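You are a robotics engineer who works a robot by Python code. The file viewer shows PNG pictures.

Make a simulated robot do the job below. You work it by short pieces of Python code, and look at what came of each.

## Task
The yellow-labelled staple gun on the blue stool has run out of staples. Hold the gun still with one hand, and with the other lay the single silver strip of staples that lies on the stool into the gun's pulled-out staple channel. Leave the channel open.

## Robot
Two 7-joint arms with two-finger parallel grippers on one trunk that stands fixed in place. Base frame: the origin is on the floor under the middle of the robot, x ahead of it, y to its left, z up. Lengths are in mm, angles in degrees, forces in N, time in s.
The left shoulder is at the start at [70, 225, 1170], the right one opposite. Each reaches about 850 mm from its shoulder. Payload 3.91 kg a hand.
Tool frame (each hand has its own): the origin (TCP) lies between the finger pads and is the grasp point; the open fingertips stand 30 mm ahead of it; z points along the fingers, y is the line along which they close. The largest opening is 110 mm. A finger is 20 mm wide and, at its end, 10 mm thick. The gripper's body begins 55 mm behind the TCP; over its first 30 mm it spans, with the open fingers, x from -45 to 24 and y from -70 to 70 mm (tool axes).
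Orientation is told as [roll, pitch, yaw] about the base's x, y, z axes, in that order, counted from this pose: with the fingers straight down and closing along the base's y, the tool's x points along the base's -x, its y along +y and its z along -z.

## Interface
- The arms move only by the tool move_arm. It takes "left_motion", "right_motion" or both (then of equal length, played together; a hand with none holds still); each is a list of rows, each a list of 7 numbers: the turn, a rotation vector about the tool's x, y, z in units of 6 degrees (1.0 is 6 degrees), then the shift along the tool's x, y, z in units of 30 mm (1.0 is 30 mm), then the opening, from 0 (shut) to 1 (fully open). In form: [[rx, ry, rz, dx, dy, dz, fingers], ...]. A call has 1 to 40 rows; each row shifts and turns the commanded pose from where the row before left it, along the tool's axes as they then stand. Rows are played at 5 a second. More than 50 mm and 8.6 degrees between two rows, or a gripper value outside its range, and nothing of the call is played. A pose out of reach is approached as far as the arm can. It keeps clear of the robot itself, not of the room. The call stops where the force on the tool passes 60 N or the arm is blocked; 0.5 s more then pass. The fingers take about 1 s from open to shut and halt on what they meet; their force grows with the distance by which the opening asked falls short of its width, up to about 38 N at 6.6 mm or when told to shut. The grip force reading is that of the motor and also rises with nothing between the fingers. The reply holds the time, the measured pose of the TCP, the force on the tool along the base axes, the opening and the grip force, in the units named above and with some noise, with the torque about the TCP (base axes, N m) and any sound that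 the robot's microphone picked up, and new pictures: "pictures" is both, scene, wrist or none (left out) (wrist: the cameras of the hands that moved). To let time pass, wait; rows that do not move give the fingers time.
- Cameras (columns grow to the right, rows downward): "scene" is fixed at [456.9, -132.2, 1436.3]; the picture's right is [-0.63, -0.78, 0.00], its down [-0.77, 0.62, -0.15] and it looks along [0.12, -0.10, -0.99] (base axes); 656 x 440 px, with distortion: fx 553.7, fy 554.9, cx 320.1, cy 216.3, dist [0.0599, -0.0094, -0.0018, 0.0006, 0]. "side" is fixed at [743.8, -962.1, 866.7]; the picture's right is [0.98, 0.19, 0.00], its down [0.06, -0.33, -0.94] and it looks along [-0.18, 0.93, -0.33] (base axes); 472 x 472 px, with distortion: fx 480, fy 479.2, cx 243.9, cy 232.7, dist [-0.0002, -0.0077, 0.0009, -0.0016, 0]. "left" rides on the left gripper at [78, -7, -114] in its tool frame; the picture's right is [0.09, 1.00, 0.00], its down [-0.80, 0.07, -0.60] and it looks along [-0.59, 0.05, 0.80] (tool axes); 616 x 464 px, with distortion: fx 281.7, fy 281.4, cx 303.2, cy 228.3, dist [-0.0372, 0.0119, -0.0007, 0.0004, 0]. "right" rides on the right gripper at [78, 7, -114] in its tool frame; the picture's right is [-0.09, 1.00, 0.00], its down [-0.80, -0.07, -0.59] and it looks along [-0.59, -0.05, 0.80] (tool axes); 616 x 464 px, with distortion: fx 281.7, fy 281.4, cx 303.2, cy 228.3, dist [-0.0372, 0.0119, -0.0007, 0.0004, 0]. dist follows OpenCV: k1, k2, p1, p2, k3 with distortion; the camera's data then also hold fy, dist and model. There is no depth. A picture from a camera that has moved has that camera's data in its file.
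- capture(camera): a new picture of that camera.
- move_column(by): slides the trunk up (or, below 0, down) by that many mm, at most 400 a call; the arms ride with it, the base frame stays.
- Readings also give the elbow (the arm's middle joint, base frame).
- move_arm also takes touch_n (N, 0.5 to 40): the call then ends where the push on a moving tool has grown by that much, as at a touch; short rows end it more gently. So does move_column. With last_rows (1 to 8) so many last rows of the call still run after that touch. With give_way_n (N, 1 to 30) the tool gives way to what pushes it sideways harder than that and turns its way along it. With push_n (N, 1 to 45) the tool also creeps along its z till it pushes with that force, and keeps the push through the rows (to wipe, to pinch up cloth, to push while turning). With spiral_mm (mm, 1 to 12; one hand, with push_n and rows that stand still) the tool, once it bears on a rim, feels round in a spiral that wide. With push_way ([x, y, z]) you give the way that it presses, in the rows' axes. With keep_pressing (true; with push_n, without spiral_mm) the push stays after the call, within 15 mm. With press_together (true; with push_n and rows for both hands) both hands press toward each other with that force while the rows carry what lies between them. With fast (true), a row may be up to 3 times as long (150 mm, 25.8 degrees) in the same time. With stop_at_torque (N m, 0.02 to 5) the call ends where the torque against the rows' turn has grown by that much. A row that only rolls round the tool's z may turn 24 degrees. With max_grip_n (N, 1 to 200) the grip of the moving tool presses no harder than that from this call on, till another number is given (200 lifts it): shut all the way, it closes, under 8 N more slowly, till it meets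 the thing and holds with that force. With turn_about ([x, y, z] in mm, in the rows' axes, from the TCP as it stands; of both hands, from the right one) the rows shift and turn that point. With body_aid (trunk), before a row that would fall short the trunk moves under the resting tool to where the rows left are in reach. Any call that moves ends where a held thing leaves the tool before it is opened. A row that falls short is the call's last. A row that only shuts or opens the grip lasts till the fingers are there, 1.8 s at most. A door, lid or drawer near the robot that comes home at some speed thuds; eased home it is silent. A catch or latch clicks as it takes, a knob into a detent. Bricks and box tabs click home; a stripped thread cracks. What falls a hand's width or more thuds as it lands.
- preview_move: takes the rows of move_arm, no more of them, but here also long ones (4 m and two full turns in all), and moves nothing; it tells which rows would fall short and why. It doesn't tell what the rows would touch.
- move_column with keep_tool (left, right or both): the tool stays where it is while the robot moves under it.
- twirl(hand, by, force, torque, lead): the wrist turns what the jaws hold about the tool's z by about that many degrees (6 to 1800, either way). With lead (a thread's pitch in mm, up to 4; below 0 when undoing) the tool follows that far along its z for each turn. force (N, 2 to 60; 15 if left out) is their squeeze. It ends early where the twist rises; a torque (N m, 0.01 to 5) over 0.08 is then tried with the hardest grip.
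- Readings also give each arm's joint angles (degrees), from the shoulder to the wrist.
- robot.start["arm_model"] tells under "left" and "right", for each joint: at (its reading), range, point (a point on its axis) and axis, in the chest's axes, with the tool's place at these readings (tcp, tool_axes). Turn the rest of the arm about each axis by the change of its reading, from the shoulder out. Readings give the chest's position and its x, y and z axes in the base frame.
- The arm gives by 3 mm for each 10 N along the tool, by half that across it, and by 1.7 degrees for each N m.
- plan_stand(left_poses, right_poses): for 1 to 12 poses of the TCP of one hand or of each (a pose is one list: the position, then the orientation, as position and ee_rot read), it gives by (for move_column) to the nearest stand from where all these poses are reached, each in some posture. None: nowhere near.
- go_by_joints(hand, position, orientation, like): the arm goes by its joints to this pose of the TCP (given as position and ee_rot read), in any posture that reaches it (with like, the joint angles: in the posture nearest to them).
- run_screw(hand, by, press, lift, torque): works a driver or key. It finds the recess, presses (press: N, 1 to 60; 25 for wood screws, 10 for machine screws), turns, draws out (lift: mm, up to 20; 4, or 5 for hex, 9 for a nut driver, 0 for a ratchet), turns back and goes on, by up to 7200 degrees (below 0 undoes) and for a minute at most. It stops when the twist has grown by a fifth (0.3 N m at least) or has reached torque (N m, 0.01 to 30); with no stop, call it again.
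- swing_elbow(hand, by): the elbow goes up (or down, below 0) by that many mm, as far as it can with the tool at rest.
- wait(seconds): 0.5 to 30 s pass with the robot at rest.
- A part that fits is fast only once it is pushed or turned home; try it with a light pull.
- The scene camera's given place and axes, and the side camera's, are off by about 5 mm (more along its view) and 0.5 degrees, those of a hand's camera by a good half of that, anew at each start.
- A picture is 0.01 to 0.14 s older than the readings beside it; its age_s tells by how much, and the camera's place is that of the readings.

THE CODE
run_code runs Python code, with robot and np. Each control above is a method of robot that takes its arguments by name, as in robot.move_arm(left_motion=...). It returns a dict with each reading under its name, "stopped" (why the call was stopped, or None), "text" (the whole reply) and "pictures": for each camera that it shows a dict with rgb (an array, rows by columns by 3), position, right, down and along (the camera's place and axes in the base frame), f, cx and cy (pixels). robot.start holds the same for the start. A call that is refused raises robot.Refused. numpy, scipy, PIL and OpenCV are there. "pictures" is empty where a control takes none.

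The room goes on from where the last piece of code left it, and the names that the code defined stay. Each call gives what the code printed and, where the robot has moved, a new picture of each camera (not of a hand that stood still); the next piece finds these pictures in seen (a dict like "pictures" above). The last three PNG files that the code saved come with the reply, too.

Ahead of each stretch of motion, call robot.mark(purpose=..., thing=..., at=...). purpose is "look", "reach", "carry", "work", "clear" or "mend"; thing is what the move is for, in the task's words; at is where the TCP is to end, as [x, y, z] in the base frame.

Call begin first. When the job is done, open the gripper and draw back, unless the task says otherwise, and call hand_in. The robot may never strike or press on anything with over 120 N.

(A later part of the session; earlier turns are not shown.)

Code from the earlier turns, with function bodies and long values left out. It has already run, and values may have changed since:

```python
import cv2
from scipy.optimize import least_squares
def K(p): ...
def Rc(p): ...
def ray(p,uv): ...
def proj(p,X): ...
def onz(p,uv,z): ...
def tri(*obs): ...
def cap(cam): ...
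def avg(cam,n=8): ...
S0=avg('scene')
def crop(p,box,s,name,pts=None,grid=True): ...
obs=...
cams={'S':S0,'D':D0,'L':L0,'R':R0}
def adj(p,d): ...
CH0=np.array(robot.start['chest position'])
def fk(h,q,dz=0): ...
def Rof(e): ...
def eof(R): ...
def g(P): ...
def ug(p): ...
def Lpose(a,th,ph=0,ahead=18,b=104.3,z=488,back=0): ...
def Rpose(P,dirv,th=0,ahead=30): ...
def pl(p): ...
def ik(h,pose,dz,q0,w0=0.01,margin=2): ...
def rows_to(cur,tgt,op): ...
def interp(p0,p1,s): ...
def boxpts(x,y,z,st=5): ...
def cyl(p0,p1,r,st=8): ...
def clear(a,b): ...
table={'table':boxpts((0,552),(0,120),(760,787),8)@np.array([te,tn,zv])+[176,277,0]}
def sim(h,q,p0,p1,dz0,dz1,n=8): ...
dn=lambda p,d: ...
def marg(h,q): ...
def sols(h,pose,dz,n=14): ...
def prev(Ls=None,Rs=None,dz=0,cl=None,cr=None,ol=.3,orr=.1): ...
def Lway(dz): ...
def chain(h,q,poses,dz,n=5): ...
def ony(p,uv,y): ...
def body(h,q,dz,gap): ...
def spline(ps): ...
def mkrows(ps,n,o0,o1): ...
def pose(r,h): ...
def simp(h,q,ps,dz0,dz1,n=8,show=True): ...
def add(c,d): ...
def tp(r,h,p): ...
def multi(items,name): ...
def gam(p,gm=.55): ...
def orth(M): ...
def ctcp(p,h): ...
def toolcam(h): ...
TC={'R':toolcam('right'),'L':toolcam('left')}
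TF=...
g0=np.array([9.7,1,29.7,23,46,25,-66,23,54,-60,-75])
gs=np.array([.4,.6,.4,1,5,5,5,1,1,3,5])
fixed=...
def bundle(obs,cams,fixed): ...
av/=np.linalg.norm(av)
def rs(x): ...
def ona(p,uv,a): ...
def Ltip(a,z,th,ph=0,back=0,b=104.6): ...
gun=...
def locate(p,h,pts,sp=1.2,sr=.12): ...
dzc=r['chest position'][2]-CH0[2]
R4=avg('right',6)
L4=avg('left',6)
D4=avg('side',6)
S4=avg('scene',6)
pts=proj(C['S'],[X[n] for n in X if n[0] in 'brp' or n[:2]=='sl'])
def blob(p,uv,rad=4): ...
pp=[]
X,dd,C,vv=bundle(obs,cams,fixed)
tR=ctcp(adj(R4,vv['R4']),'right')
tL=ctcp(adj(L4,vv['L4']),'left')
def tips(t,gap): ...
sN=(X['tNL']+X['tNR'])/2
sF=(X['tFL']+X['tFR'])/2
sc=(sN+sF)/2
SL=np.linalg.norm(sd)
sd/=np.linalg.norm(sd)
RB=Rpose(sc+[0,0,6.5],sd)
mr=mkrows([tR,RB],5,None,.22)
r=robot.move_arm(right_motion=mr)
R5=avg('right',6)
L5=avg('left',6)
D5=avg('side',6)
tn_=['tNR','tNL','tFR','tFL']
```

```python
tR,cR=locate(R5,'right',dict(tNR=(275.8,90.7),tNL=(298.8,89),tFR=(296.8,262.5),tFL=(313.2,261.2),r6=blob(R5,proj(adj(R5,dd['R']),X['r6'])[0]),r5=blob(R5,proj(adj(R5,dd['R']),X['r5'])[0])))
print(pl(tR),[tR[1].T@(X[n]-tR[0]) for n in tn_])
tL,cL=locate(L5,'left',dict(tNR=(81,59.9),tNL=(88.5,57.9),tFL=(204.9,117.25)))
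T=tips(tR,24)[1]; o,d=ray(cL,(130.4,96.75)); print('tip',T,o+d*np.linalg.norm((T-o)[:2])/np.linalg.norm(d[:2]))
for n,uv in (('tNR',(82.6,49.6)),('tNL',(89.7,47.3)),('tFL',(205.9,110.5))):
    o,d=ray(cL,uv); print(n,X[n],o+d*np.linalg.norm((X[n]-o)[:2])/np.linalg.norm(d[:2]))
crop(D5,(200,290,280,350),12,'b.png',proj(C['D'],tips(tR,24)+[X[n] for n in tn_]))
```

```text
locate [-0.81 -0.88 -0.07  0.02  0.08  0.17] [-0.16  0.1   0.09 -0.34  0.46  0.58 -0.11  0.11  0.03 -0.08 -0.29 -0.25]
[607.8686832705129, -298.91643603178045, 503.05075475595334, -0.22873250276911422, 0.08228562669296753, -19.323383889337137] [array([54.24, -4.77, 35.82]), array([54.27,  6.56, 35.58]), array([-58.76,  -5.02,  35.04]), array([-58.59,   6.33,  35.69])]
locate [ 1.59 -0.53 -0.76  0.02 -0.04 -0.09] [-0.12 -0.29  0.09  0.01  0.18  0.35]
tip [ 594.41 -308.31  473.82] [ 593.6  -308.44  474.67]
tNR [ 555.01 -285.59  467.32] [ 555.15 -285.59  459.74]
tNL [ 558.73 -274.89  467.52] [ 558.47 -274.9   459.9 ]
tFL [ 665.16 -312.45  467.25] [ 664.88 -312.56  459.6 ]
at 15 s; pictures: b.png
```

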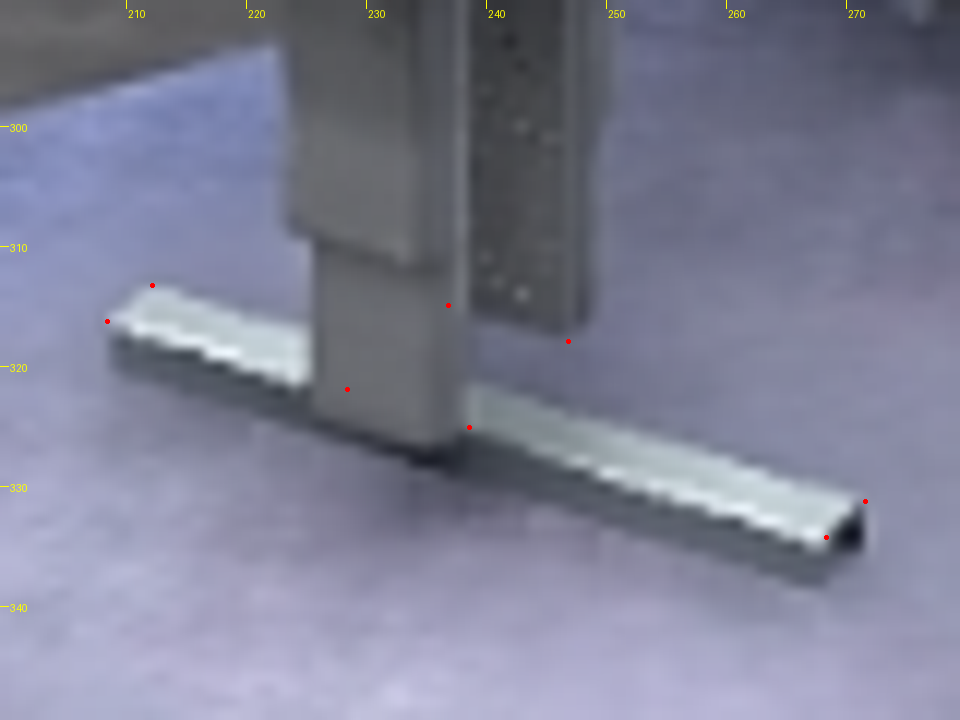

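```python
RG=(tR[0]+tR[1]@np.array([-2.0,.8,11.0]),tR[1])
robot.mark(purpose='reach',thing='strip of staples',at=[float(v) for v in RG[0]])
mr=mkrows([tR,RG],3,None,.22)+[[0,0,0,0,0,0,0]]
r=robot.move_arm(right_motion=mr,max_grip_n=8)
print(r['text'])
r6=r; R6=avg('right',6); L6=avg('left',6); D6=avg('side',6)
print(pl(ctcp(R6,'right')),pl(RG))
crop(R6,(230,70,370,280),6,'a.png'); crop(L6,(75,35,215,135),8,'c.png'); crop(D6,(200,290,280,350),12,'b.png')
```

```text
t: 16.9
left_position: [639.6, -111.2, 558.7]
left_ee_rot: [-8.7, -55.6, -42.6]
left_ft_force: [-0.4, 0.9, 0.8]
left_ft_torque: [-0.01, -0.02, 0.02]
left_finger_gap: 62.1
left_grasp_force: 0.2
left_joint angles: [30.0, -7.9, -18.5, 67.0, -37.8, -38.7, 14.0]
left_elbow: [237.9, 176.2, 642.2]
right_position: [609.7, -296.9, 492.6]
right_ee_rot: [-0.1, 0.1, -19.2]
right_ft_force: [0.0, 0.8, 0.1]
right_ft_torque: [0.0, 0.06, 0.0]
right_finger_gap: 10.1
right_grasp_force: 15.9
right_joint angles: [71.8, 28.3, -76.7, 40.3, -80.3, -13.7, 118.3]
right_elbow: [332.4, -351.0, 810.1]
right joints allow a turn about the tool's z of: [60.0, -320.0]
trunk travel left (down, up): [-385.0, 555.0]
chest position: [4.8, -1.1, 890.6]
chest axes: [[1.0, 0.0, -0.0048], [0.0, 1.0, 0.0013], [0.0048, -0.0013, 1.0]]
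[611.2368028893965, -298.70577363823577, 491.5586969553257, -0.13144361935842003, 0.042379098160914445, -19.30008199314943] [609.9912879441904, -298.85951831583543, 492.04478774832995, -0.22873250276911422, 0.08228562669296753, -19.323383889337137]
at 17 s; pictures: scene, right, side, a.png, c.png, b.png
```

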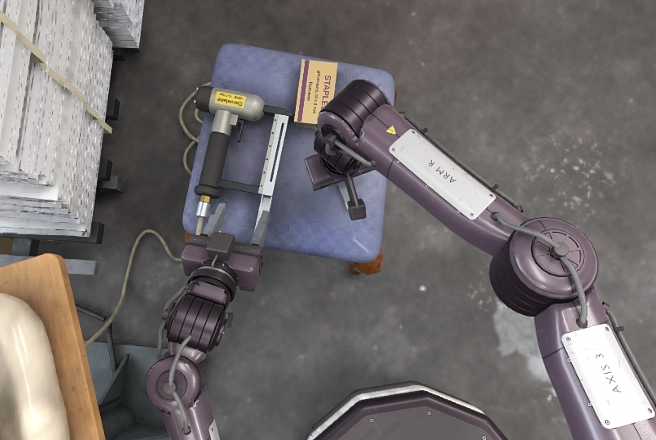

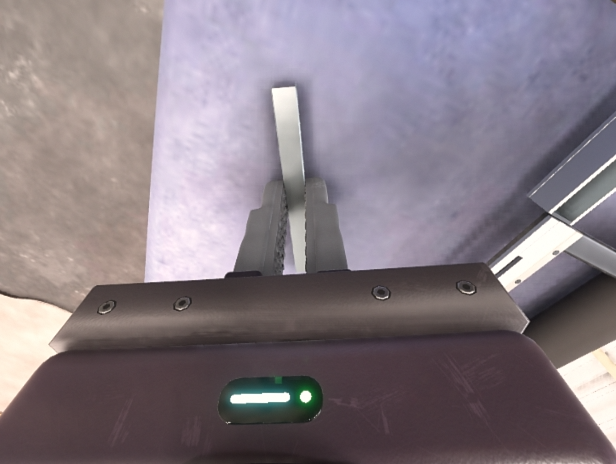

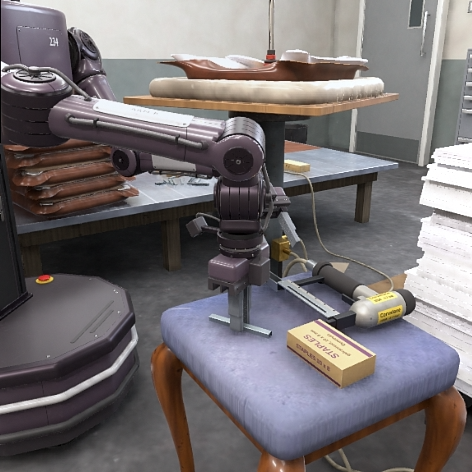

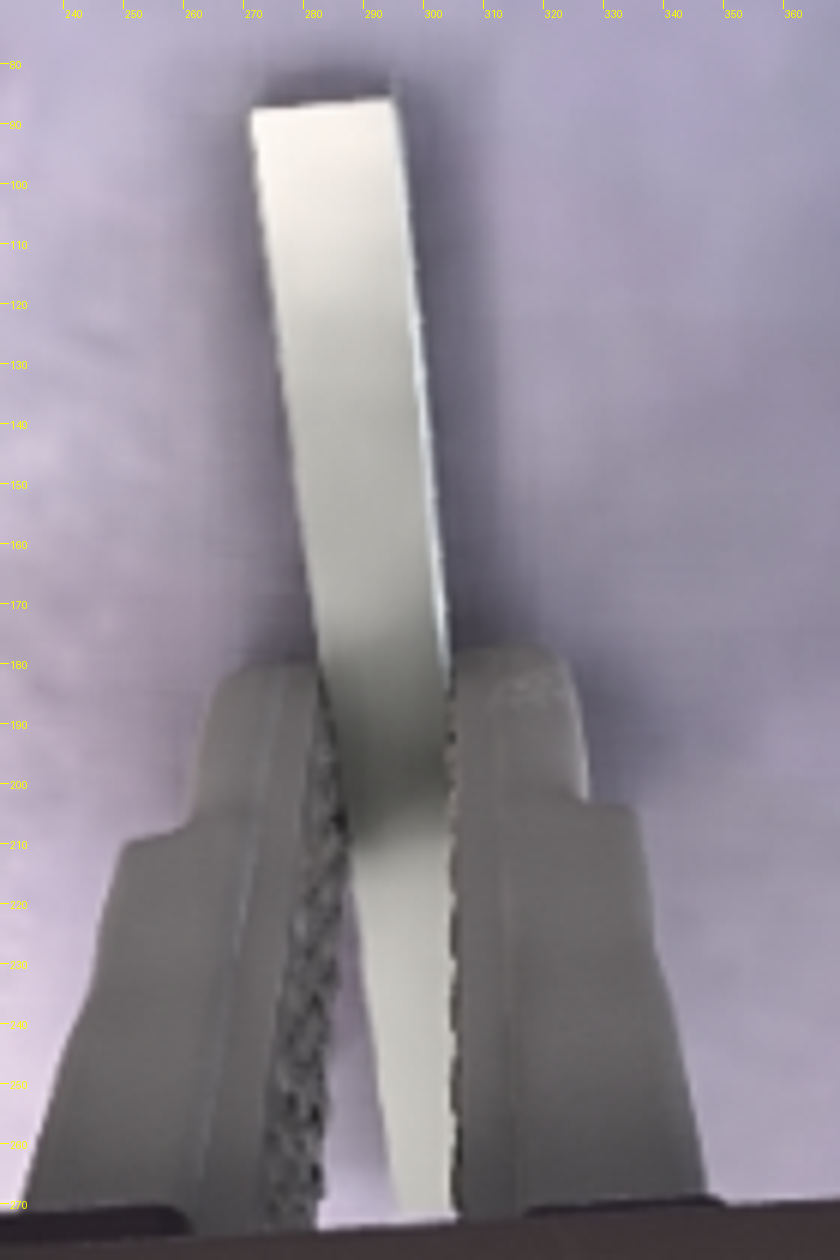

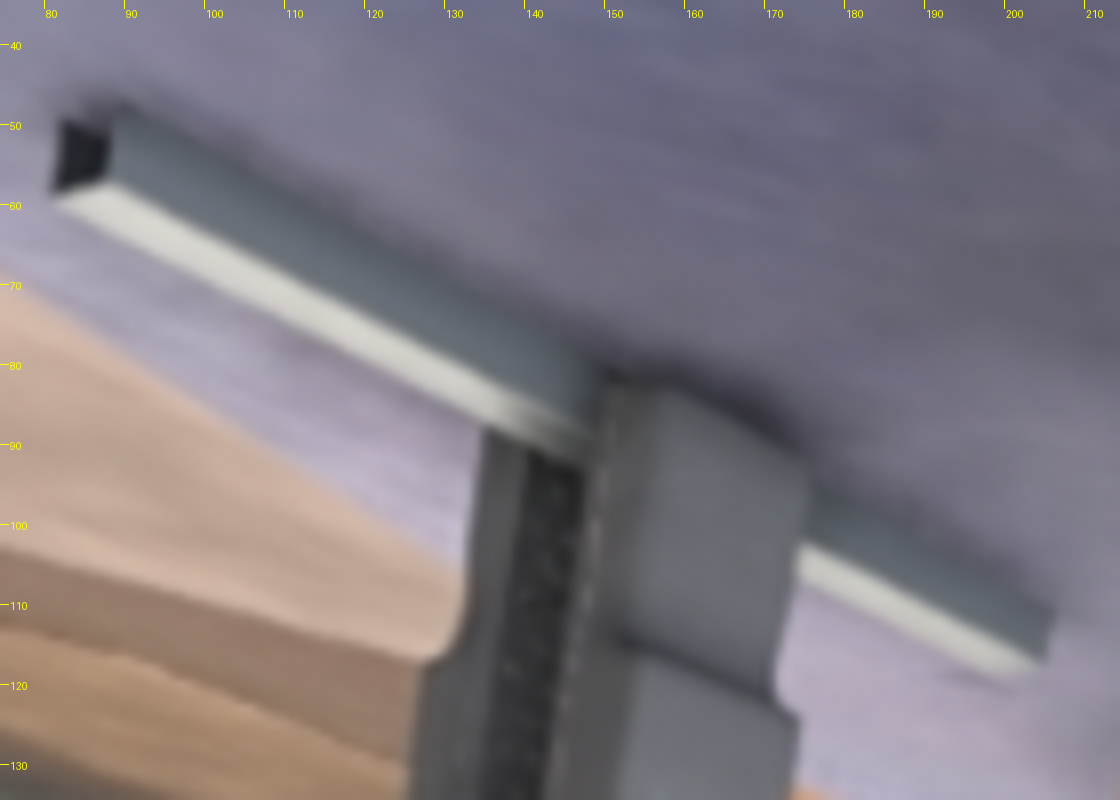

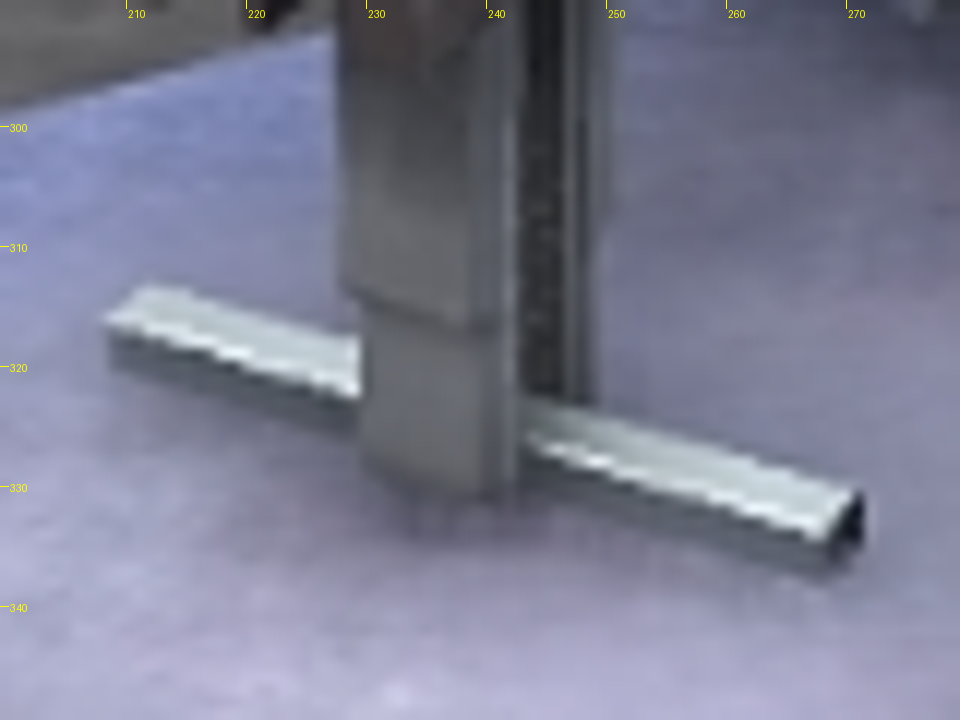

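```python
RW=Rpose(ug([10,-105,509]),-av)
up=(RG[0]+[0,0,24],RG[1]); mid=interp(RG,RW,.25); mid=(np.r_[mid[0][:2],RW[0][2]-3],mid[1])
mr=mkrows([RG,up,mid,RW],27,None,0); print(np.linalg.norm(np.array(mr)[:,:3],axis=1).max()*6)
print(robot.preview_move(right_motion=mr)['text'])
q=simp('right',np.array(r['right_joint angles']),[RG,up,mid,RW],dzc,dzc,5); 
print(clear(body('left',r['left_joint angles'],dzc,62),body('right',q,dzc,10)))
q=simp('right',q,[RW],dzc,-405,3)
curL,curR=pose(r,'left'),pose(r,'right')
Lg=Ltip(-45,483,56,5)
print(prev([curL,curL,curL,dn(curL,125),dn(Ltip(-45,483,56,5,back=30),150),dn(Lg,125),dn(Lg,125),dn(Lg,125)],[up,mid,RW,dn(RW,125),dn(RW,125),dn(RW,125),dn(Rpose(ug([63,0,505]),-av),125),dn(Rpose(ug([63,0,490]),-av),125)],orr=0))
```

```text
8.638713584199945
every row is in reach
right -278 [ 79.  31. -87.  49. -82.  -5. 102.] 0.0 [ 333. -362.  842.]  
right -278 [ 82.  32. -93.  55. -80.  -1.  75.] 0.0 [ 332. -367.  852.]  
right -278 [  85.   32. -100.   60.  -77.    3.   50.] 0.0 [ 332. -369.  866.]  
right -278 [  93.   31. -116.   66.  -69.   12.   28.] 0.0 [ 336. -364.  898.]  
right -278 [ 100.   28. -129.   72.  -60.   19.    6.] 0.0 [ 340. -352.  928.]  
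[(45, 'fing', 'body'), (65, 'fing', 'fing'), (74, 'body', 'body')]
right -321 [ 105.   29. -126.   74.  -65.   20.    5.] 0.0 [ 333. -359.  905.]  
right -363 [ 108.   31. -122.   75.  -72.   20.    3.] 0.0 [ 326. -365.  877.]  
right -405 [ 109.   32. -115.   74.  -80.   19.   -0.] 0.0 [ 322. -370.  841.]  
every row is in reach
at 17 s; pictures: scene, side
```

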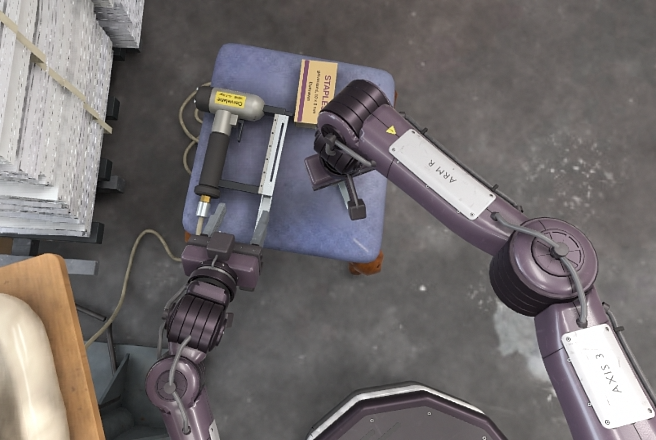

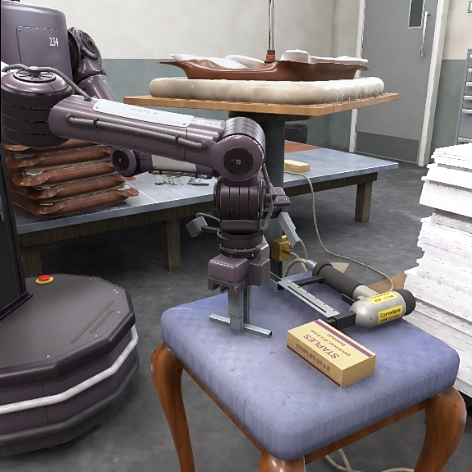

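```python
mr=mkrows([RG,up,mid,RW],28,None,0); assert np.linalg.norm(np.array(mr)[:,:3],axis=1).max()*6<8.55
robot.mark(purpose='carry',thing='strip of staples',at=[float(v) for v in RW[0]])
r=robot.move_arm(right_motion=mr)
print(r['text'])
if r['stopped'] is None and 9<r['right_finger_gap']<11.5:
    robot.mark(purpose='reach',thing='staple gun',at=[float(v) for v in r['left_position']])
    r=robot.move_column(by=-125,keep_tool='both')
    print(r['text'])
dzc=r['chest position'][2]-CH0[2]
print(clear(body('left',r['left_joint angles'],dzc,60),table))
```

```text
t: 23.0
left_position: [638.8, -110.9, 559.9]
left_ee_rot: [-8.7, -55.6, -42.6]
left_ft_force: [0.5, 0.3, -0.2]
left_ft_torque: [0.0, 0.0, 0.01]
left_finger_gap: 62.1
left_grasp_force: 0.0
left_joint angles: [30.0, -8.0, -18.5, 67.3, -37.9, -39.0, 14.2]
left_elbow: [236.7, 175.4, 639.8]
right_position: [576.3, -235.4, 540.3]
right_ee_rot: [0.0, -0.3, 130.2]
right_ft_force: [-0.8, -0.7, -0.2]
right_ft_torque: [0.02, 0.03, 0.01]
right_finger_gap: 10.0
right_grasp_force: 15.8
right_joint angles: [97.0, 30.6, -120.0, 71.3, -66.4, 14.1, 1.8]
right_elbow: [336.6, -361.0, 914.3]
right joints allow a turn about the tool's z of: [180.0, -190.0]
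trunk travel left (down, up): [-385.0, 555.0]
chest position: [3.8, -1.0, 888.2]
chest axes: [[1.0, 0.0, -0.0048], [0.0, 1.0, 0.0012], [0.0048, -0.0012, 1.0]]
t: 25.4
left_position: [638.6, -110.8, 560.4]
left_ee_rot: [-8.6, -55.5, -42.6]
left_ft_force: [1.0, 0.3, 0.3]
left_ft_torque: [0.01, 0.0, 0.02]
left_finger_gap: 62.1
left_grasp_force: 0.0
left_joint angles: [37.0, -12.9, -11.3, 76.3, -51.9, -54.3, 26.7]
left_elbow: [263.1, 152.5, 545.3]
right_position: [577.5, -235.0, 540.2]
right_ee_rot: [-0.1, -0.3, 130.1]
right_ft_force: [0.3, 0.4, -0.1]
right_ft_torque: [0.01, -0.01, -0.02]
right_finger_gap: 10.0
right_grasp_force: 15.5
right_joint angles: [110.2, 32.3, -116.9, 75.0, -79.0, 20.5, 0.6]
right_elbow: [320.4, -369.5, 846.7]
trunk travel left (down, up): [-260.0, 680.0]
chest position: [3.4, -0.5, 764.7]
chest axes: [[1.0, 0.0, -0.0049], [0.0, 1.0, 0.0012], [0.0049, -0.0012, 1.0]]
[(56, 'up', 'table'), (63, 'j5', 'table'), (80, 'j6', 'table')]
at 25 s; pictures: scene, right, side
```

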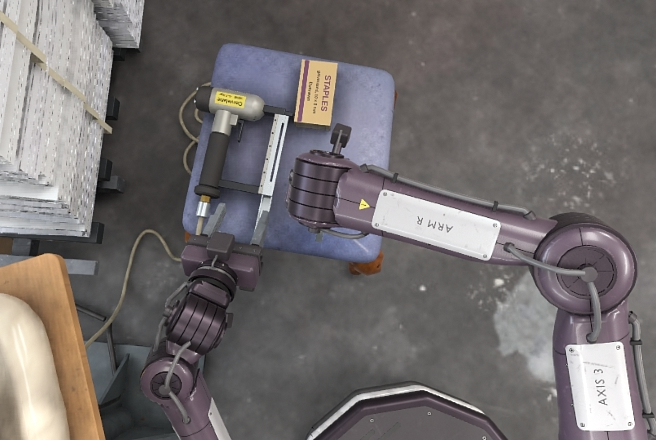

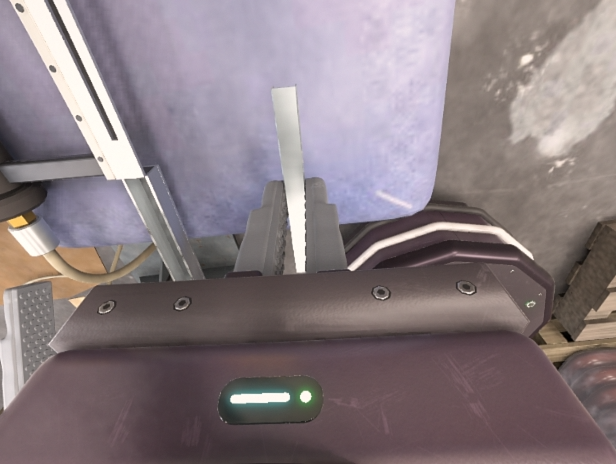

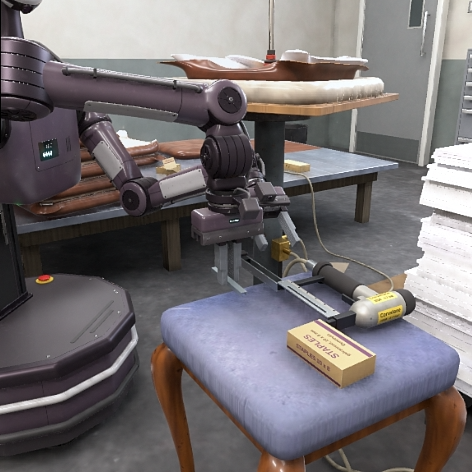

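```python
r7=r; R7=avg('right',6); L7=avg('left',6); D7=avg('side',6); S7=avg('scene',4)
print('gun shift',[np.round(np.array(blob(S7,obs[n]['S'],2))-blob(S0,obs[n]['S'],2),2) for n in('r1','r6')])
pr={}
for n in ('r6','r5','r4','r3'):
    uv=proj(adj(R7,dd['R']),X[n])[0]
    if uv[1]>7: pr[n]=blob(R7,uv); print(n,uv,pr[n])
crop(R7,(0,0,220,290),4,'a.png',list(pr.values())+list(proj(adj(R7,dd['R']),[X[n] for n in('p2','p3','sl2')])))
crop(L7,(200,70,500,200),4,'b.png',proj(adj(L7,dd['L']),[X[n] for n in X if n[0] in 'brp' or n[:2]=='sl']))
tL=ctcp(L7,'left'); print(pl(tL))
LP=dn(Ltip(-45,483,56,5,back=12),20)
LM=(ug([10,92,545]),Lg[1])
q=simp('left',np.array(r['left_joint angles']),[tL,LM,LP],dzc,dzc,6); q=simp('left',q,[LP,Lg],dzc,dzc,2)
print(clear(body('left',q,dzc,33),gun))
print(robot.preview_move(left_motion=mkrows([tL,LM,LP],9,None,.52)+mkrows([LP,Lg],4,None,.52))['text'])
```

```text
gun shift [array([0., 0.]), array([0., 0.])]
r6 [105.82 162.08] (np.float64(100.2039013092384), np.float64(158.8104007812089))
r5 [ 85.4  121.78] (np.float64(78.36253658616633), np.float64(117.68590184376093))
r4 [60.59 74.15] (np.float64(61.67722712191063), np.float64(74.20846808904375))
r3 [29.84 15.55] (np.float64(20.80044522570674), np.float64(8.764928057095716))
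[639.9266495052682, -110.8633531911344, 561.2374102997703, -8.602326011105465, -55.70458513706021, -42.68543169809722]
left -404 [ 41. -13. -10.  69. -50. -52.  24.] 0.0 [277. 154. 559.] (52, 'up', 'table') (36, 'fing', 'butt')
left -404 [ 45. -13. -10.  62. -48. -49.  21.] 0.0 [290. 155. 573.] (49, 'up', 'table') (25, 'fing', 'butt')
left -404 [ 49. -13.  -9.  55. -46. -46.  18.] 0.0 [302. 155. 588.] (46, 'up', 'table') (20, 'fing', 'butt')
left -404 [ 53. -13.  -8.  48. -43. -44.  14.] 0.0 [313. 154. 604.] (43, 'up', 'table') (18, 'fing', 'butt')
left -404 [ 57. -14.  -5.  39. -40. -41.   8.] 0.0 [323. 148. 622.] (41, 'up', 'table') (21, 'fing', 'butt')
left -404 [ 61. -17.   1.  28. -34. -39.  -2.] 0.0 [331. 139. 644.] (40, 'up', 'table') (24, 'fing', 'butt')
left -404 [ 63. -17.   2.  22. -32. -36.  -6.] 0.0 [335. 137. 654.] (40, 'up', 'table') (16, 'fing', 'strut')
left -404 [ 68. -18.   7.  12. -27. -33. -14.] 0.0 [342. 135. 674.] (38, 'up', 'table') (7, 'fing', 'strut')
[(3, 'fing', 'butt'), (6, 'fing', 'strut'), (12, 'cam', 'hose')]
every row is in reach
at 25 s; pictures: scene, side, a.png, b.png
```

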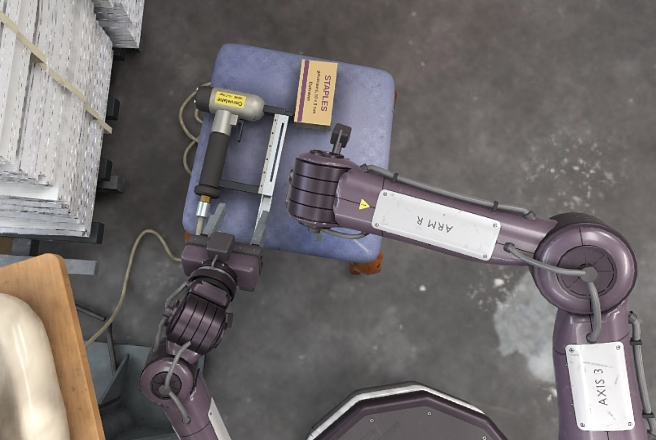

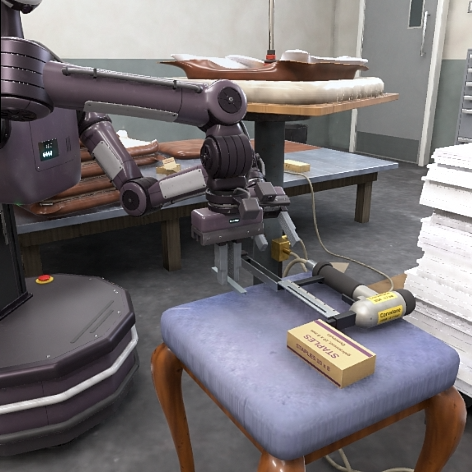

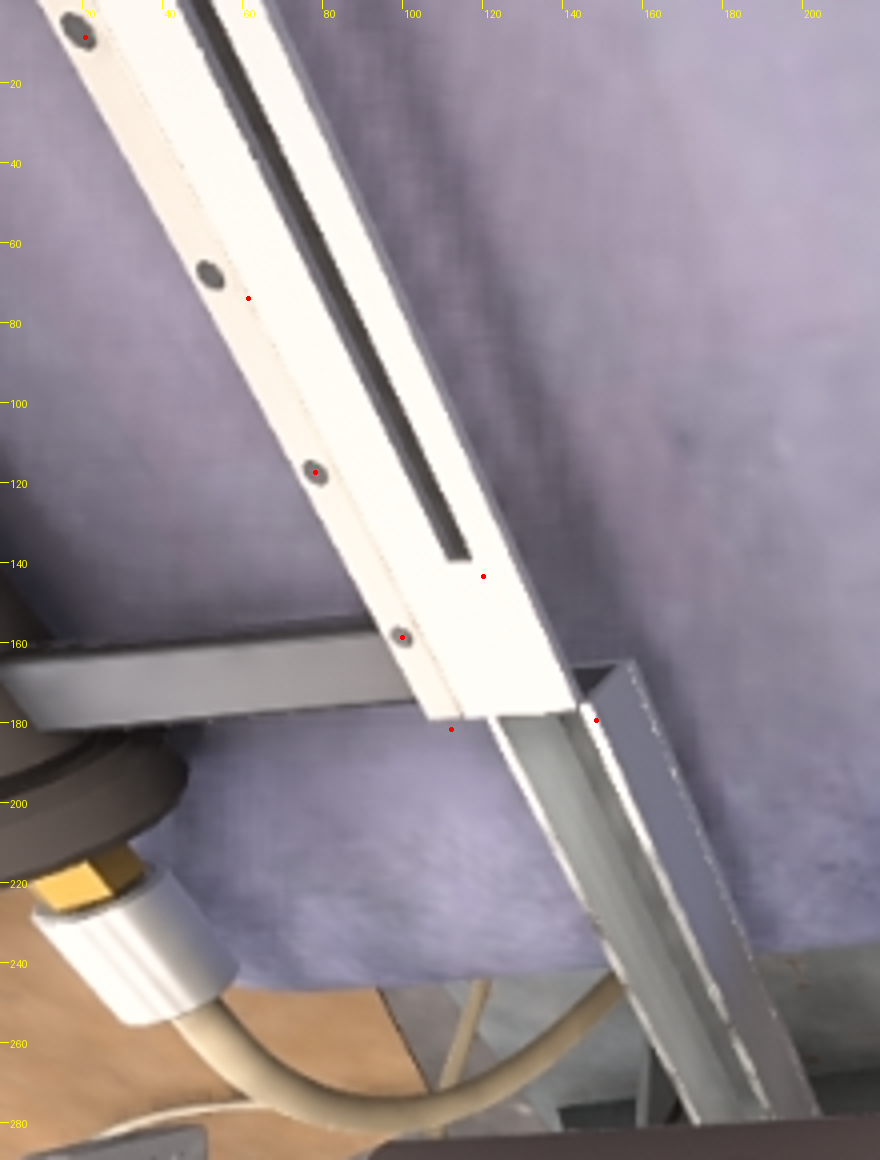

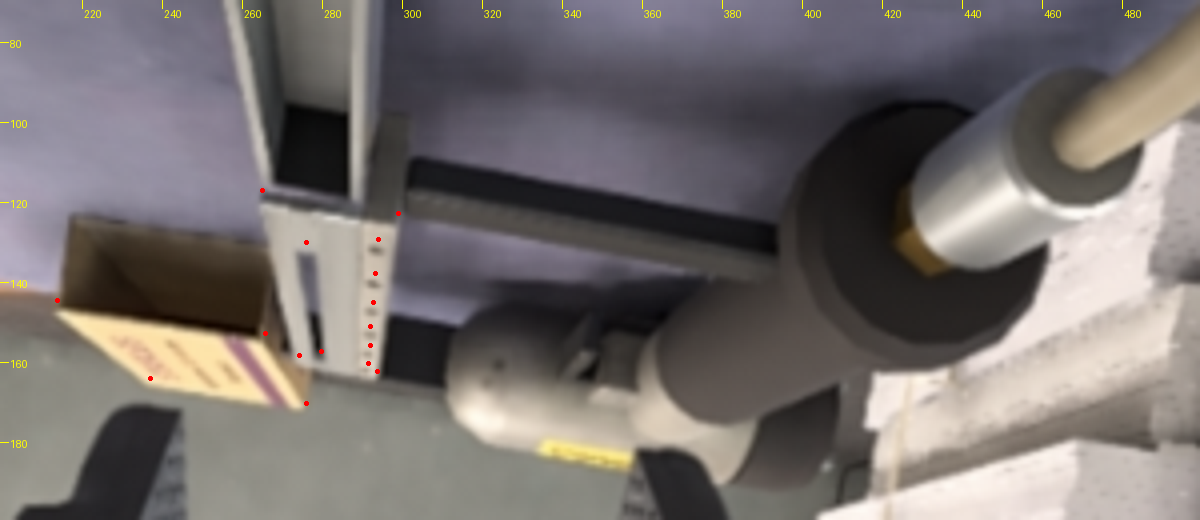

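```python
add('R7',dict(r6=(100.1,158.7),r5=(78.4,117.6),r4=(52,68.1),r3=(19.2,7.3),sl2=(114.7,139.8),p2=(143.7,177.1),p3=(106.8,179.6)))
add('L7',dict(r6=(293.4,131.9),r5=(292.7,140.5),r4=(292.2,147.4),p2=(264.7,120.6),p3=(299.2,125.3),sl2=(275.9,132.6),boxC=(213.4,147.3),boxD=(266,154),boxA=(275.7,171.7)))
cams.update(R7=R7,L7=L7)
import inspect
def bundle(obs,cams,fixed,sv=1.0):
    names=[n for n in obs if len(obs[n])>1]; Gs=sorted(set(c[0] for c in cams)); V=[c for c in cams if c[0] in 'LR']
    X0=np.array([tri(*[(cams[c],uv) for c,uv in obs[n].items()])[0] for n in names]); k=6*(len(Gs)+len(V))
    def un(x):
        d={g_:x[6*i:6*i+6] for i,g_ in enumerate(Gs)}; v={c:x[6*(len(Gs)+i):6*(len(Gs)+i)+6] for i,c in enumerate(V)}
        return d,v,x[k:k+11],x[k+11:].reshape(-1,3)
    def res(x,show=False):
        d,v,ge,X=un(x); r=[]
        tipf=lambda s,y:np.array([s*ge[0],y+np.sign(y)*ge[1],ge[2]])
        cc={c:adj(cams[c],d[c[0]]+v.get(c,0)) for c in cams}
        for c in cams:
            idx=[i for i,n in enumerate(names) if c in obs[n]]
            if idx: r+=list(((proj(cc[c],X[idx])-np.array([obs[names[i]][c] for i in idx]))/0.35).ravel())
        for c,c2,sy,uv in fixed:
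            P=ctcp(adj(cams[c2],v[c2]),'right' if c2[0]=='R' else 'left')
            e=proj(cc[c],P[0]+P[1]@tipf(*sy))[0]-uv; r+=list(e/0.6)
            if show: print(c,e)
        rest=[[ge[3],y,ge[6]] for y in(-ge[4],-ge[5],ge[5],ge[4])]+[[ge[7],s*ge[8],z] for z in ge[9:11] for s in(-1,1)]
        for h in 'RL':
            e=proj(adj(TC[h],d[h]),[tipf(*t[:2]) for t in TF[h]['tip']]+rest)-np.array([t[2:] for t in TF[h]['tip']]+TF[h]['rest']); r+=list(e.ravel()/.5)
        for g_ in Gs: r+=list(d[g_]/(np.array([4,4,7,.4,.4,.4])*(1 if g_ in 'SD' else .6)))
        for c in V: r+=list(v[c]/np.array([sv,sv,sv,.1,.1,.1]))
        r+=list((ge-g0)/gs)
        return np.array(r)
    so=least_squares(res,np.r_[np.zeros(k),g0,X0.ravel()],loss='soft_l1',f_scale=2,max_nfev=20)
    d,v,ge,X=un(so.x); res(so.x,True); print(ge); return dict(zip(names,X)),d,{c:adj(cams[c],d[c[0]]+v.get(c,0)) for c in cams},v
fixed=[('D','R2',(-1,16.4),(226.9,303.2)),('L2','R2',(1,-16.4),(164.8,151.7)),('L2','R2',(-1,-16.4),(178.8,157)),('D','R',(-1,55),(80.5,194.3)),('D','L',(-1,55),(202.3,125.4)),('D','R4',(-1,12),(236.5,335.6)),('L4','R4',(1,-12),(116,110.2))]
X,dd,C,vv=bundle(obs,cams,fixed); print(dd,vv)
for n in X:
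    if n[0] in 'tprwc': print(n,X[n],g(X[n]),max(np.abs(proj(C[c],X[n])[0]-uv).max() for c,uv in obs[n].items()).round(1))
s=least_squares(rs,[104,484,16.5]); print(s.x,s.fun)
print(ona(C['L7'],(200+1078/4-.5,70+137/4-.5),59))
tR=ctcp(adj(R7,vv['R7']),'right'); tL=ctcp(adj(L7,vv['L7']),'left'); print(pl(tR),pl(tL))
```

```text
D [-0.13  0.44]
L2 [ 0.22 -0.22]
L2 [0.55 0.34]
D [-0.08  0.57]
D [-0.6  -0.25]
D [0.06 0.26]
L4 [ 0.62 -0.12]
[  9.5    0.9   29.08  23.7   45.53  24.95 -65.73  23.02  54.67 -57.14 -75.63]
{'D': array([ 0.86, -1.38, -6.62,  0.3 , -0.24,  0.04]), 'L': array([ 0.84, -0.28, -1.1 , -0.06, -0.22,  0.21]), 'R': array([ 3.45, -1.64,  1.4 , -0.28, -0.24,  0.2 ]), 'S': array([-1.45, -1.15,  2.41, -0.15,  0.02,  0.08])} {'L': array([-1.15,  1.02,  0.68,  0.04,  0.13,  0.05]), 'R': array([ 0.69,  0.09, -0.37,  0.01,  0.32, -0.02]), 'R1': array([-1.78, -0.8 , -1.03, -0.05,  0.07,  0.03]), 'R2': array([ 1.25,  1.22, -1.68,  0.06, -0.08, -0.02]), 'L2': array([ 0.1 ,  0.72,  0.63,  0.  , -0.02,  0.05]), 'R4': array([ 0.09, -0.1 , -1.85, -0.02, -0.01, -0.  ]), 'L4': array([-0.64,  0.42, -0.06,  0.02, -0.02, -0.07]), 'R7': array([ 0.96,  1.48,  1.18,  0.03, -0.05,  0.02]), 'L7': array([-0.49, -0.72, -0.28, -0.03, -0.01, -0.05])}
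r1 [ 758.68 -272.27  495.15] [-134.68   11.71  495.15] 0.1
r2 [ 743.26 -253.94  495.05] [-110.73   11.73  495.05] 0.1
r3 [ 727.47 -235.58  495.39] [-86.52  11.49 495.39] 0.4
r4 [ 712.23 -217.24  495.17] [-62.68  11.66 495.17] 0.4
r5 [ 696.76 -198.89  494.96] [-38.67  11.65 494.96] 0.3
r6 [ 681.34 -180.43  494.88] [-14.61  11.77 494.88] 0.4
p1 [ 749.75 -295.45  494.32] [-146.65  -10.06  494.32] 0.3
p2 [ 655.98 -183.38  494.34] [ -0.53  -9.53 494.34] 0.5
p3 [ 675.03 -167.59  493.77] [ -0.73  15.21 493.77] 0.4
p4 [ 768.16 -279.18  494.89] [-146.08   14.5   494.89] 0.3
wR [563.7  -72.04 490.72] [144.08  -8.32 490.72] 0.4
wL [576.41 -61.95 490.68] [143.6    7.89 490.68] 0.3
coup [703.57 -66.46 484.08] [ 58.2  102.21 484.08] 2.5
puR [576.59 -85.64 491.02] [125.37  -7.24 491.02] 0.3
puL [586.68 -76.61 491.49] [125.77   6.29 491.49] 0.3
tFL [ 664.83 -312.37  469.07] [-104.86  -85.89  469.07] 0.9
tFR [ 661.24 -323.08  469.76] [-110.73  -95.54  469.76] 0.4
tNR [ 555.25 -285.7   468.87] [ -13.84 -152.49  468.87] 0.6
tNL [ 558.97 -275.03  469.02] [  -8.08 -142.77  469.02] 0.2
[103.84 485.09  16.53] [-0.31 -0.74 -1.23 -0.52  0.84  0.27 -0.13 -0.58  0.19  0.27  0.3   1.03  0.54  0.08]
[ 59.   103.5  484.99]
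[577.3051195546557, -236.83004324272707, 541.3365958972324, -0.053317747248405406, -0.3608291983152163, 130.23917508135435] [639.3191538343862, -111.07704077869846, 560.5348616054363, -8.514824353336326, -55.68225105722633, -42.75403227506223]
at 25 s; pictures: none, as the robot has not moved
```

```python
Lg=Ltip(-45,485,56,5,b=103.8); LP=dn(Ltip(-45,485,56,5,back=12,b=103.8),14); LM=(ug([10,92,546]),Lg[1])
ml=mkrows([tL,LM,LP],8,None,.52)
print(robot.preview_move(left_motion=ml+mkrows([LP,Lg],4,None,.52))['text'])
robot.mark(purpose='reach',thing='staple gun',at=[float(v) for v in Lg[0]])
r=robot.move_arm(left_motion=ml)
print(r['text']); dzc=r['chest position'][2]-CH0[2]
print(clear(body('left',r['left_joint angles'],dzc,60),table))
r8=r; R8=avg('right',4); L8=avg('left',6); D8=avg('side',6); S8=avg('scene',4)
tL8=ctcp(L8,'left'); print(pl(tL8),pl(LP))
crop(L8,(0,0,500,270),3,'a.png',proj(adj(L8,dd['L']),[X[n] for n in X if n in('boxC','boxD','p1','p2','p3','p4')]+[ug([59,103.5,485])]))
crop(D8,(280,200,400,320),8,'b.png',proj(C['D'],tips(tL8,57)))
crop(S8,(170,120,280,230),8,'c.png',proj(C['S'],tips(tL8,57)))
```

```text
every row is in reach
t: 28.0
left_position: [750.6, -116.1, 521.2]
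left_ee_rot: [-8.7, -55.4, -42.6]
left_ft_force: [0.0, -0.2, 0.2]
left_ft_torque: [0.04, 0.02, -0.03]
left_finger_gap: 57.0
left_grasp_force: 0.0
left_joint angles: [62.3, -12.7, -12.3, 28.5, -39.2, -31.9, 11.5]
left_elbow: [334.8, 156.1, 645.3]
right_position: [577.9, -236.3, 540.4]
right_ee_rot: [0.0, -0.3, 130.1]
right_ft_force: [0.5, -0.5, -1.1]
right_ft_torque: [0.01, 0.01, 0.02]
right_finger_gap: 10.0
right_grasp_force: 15.4
right_joint angles: [110.2, 32.3, -116.9, 75.1, -78.9, 20.5, 0.6]
right_elbow: [320.8, -368.2, 846.7]
left joints allow a turn about the tool's z of: [310.0, -50.0]
trunk travel left (down, up): [-260.0, 680.0]
chest position: [3.8, -0.5, 764.3]
chest axes: [[1.0, 0.0, -0.0054], [0.0, 1.0, 0.0012], [0.0054, -0.0012, 1.0]]
[(36, 'up', 'table'), (59, 'elb', 'table'), (78, 'j5', 'table')]
[750.7387021645088, -116.05889134874647, 522.3094084614892, -8.717932152408382, -55.56348425885519, -42.526637261178934] [750.4165246198994, -116.39896348165632, 522.3967302372197, -8.892138285293573, -55.67809949939443, -42.50883449764544]
at 28 s; pictures: scene, left, side, a.png, b.png, c.png
```

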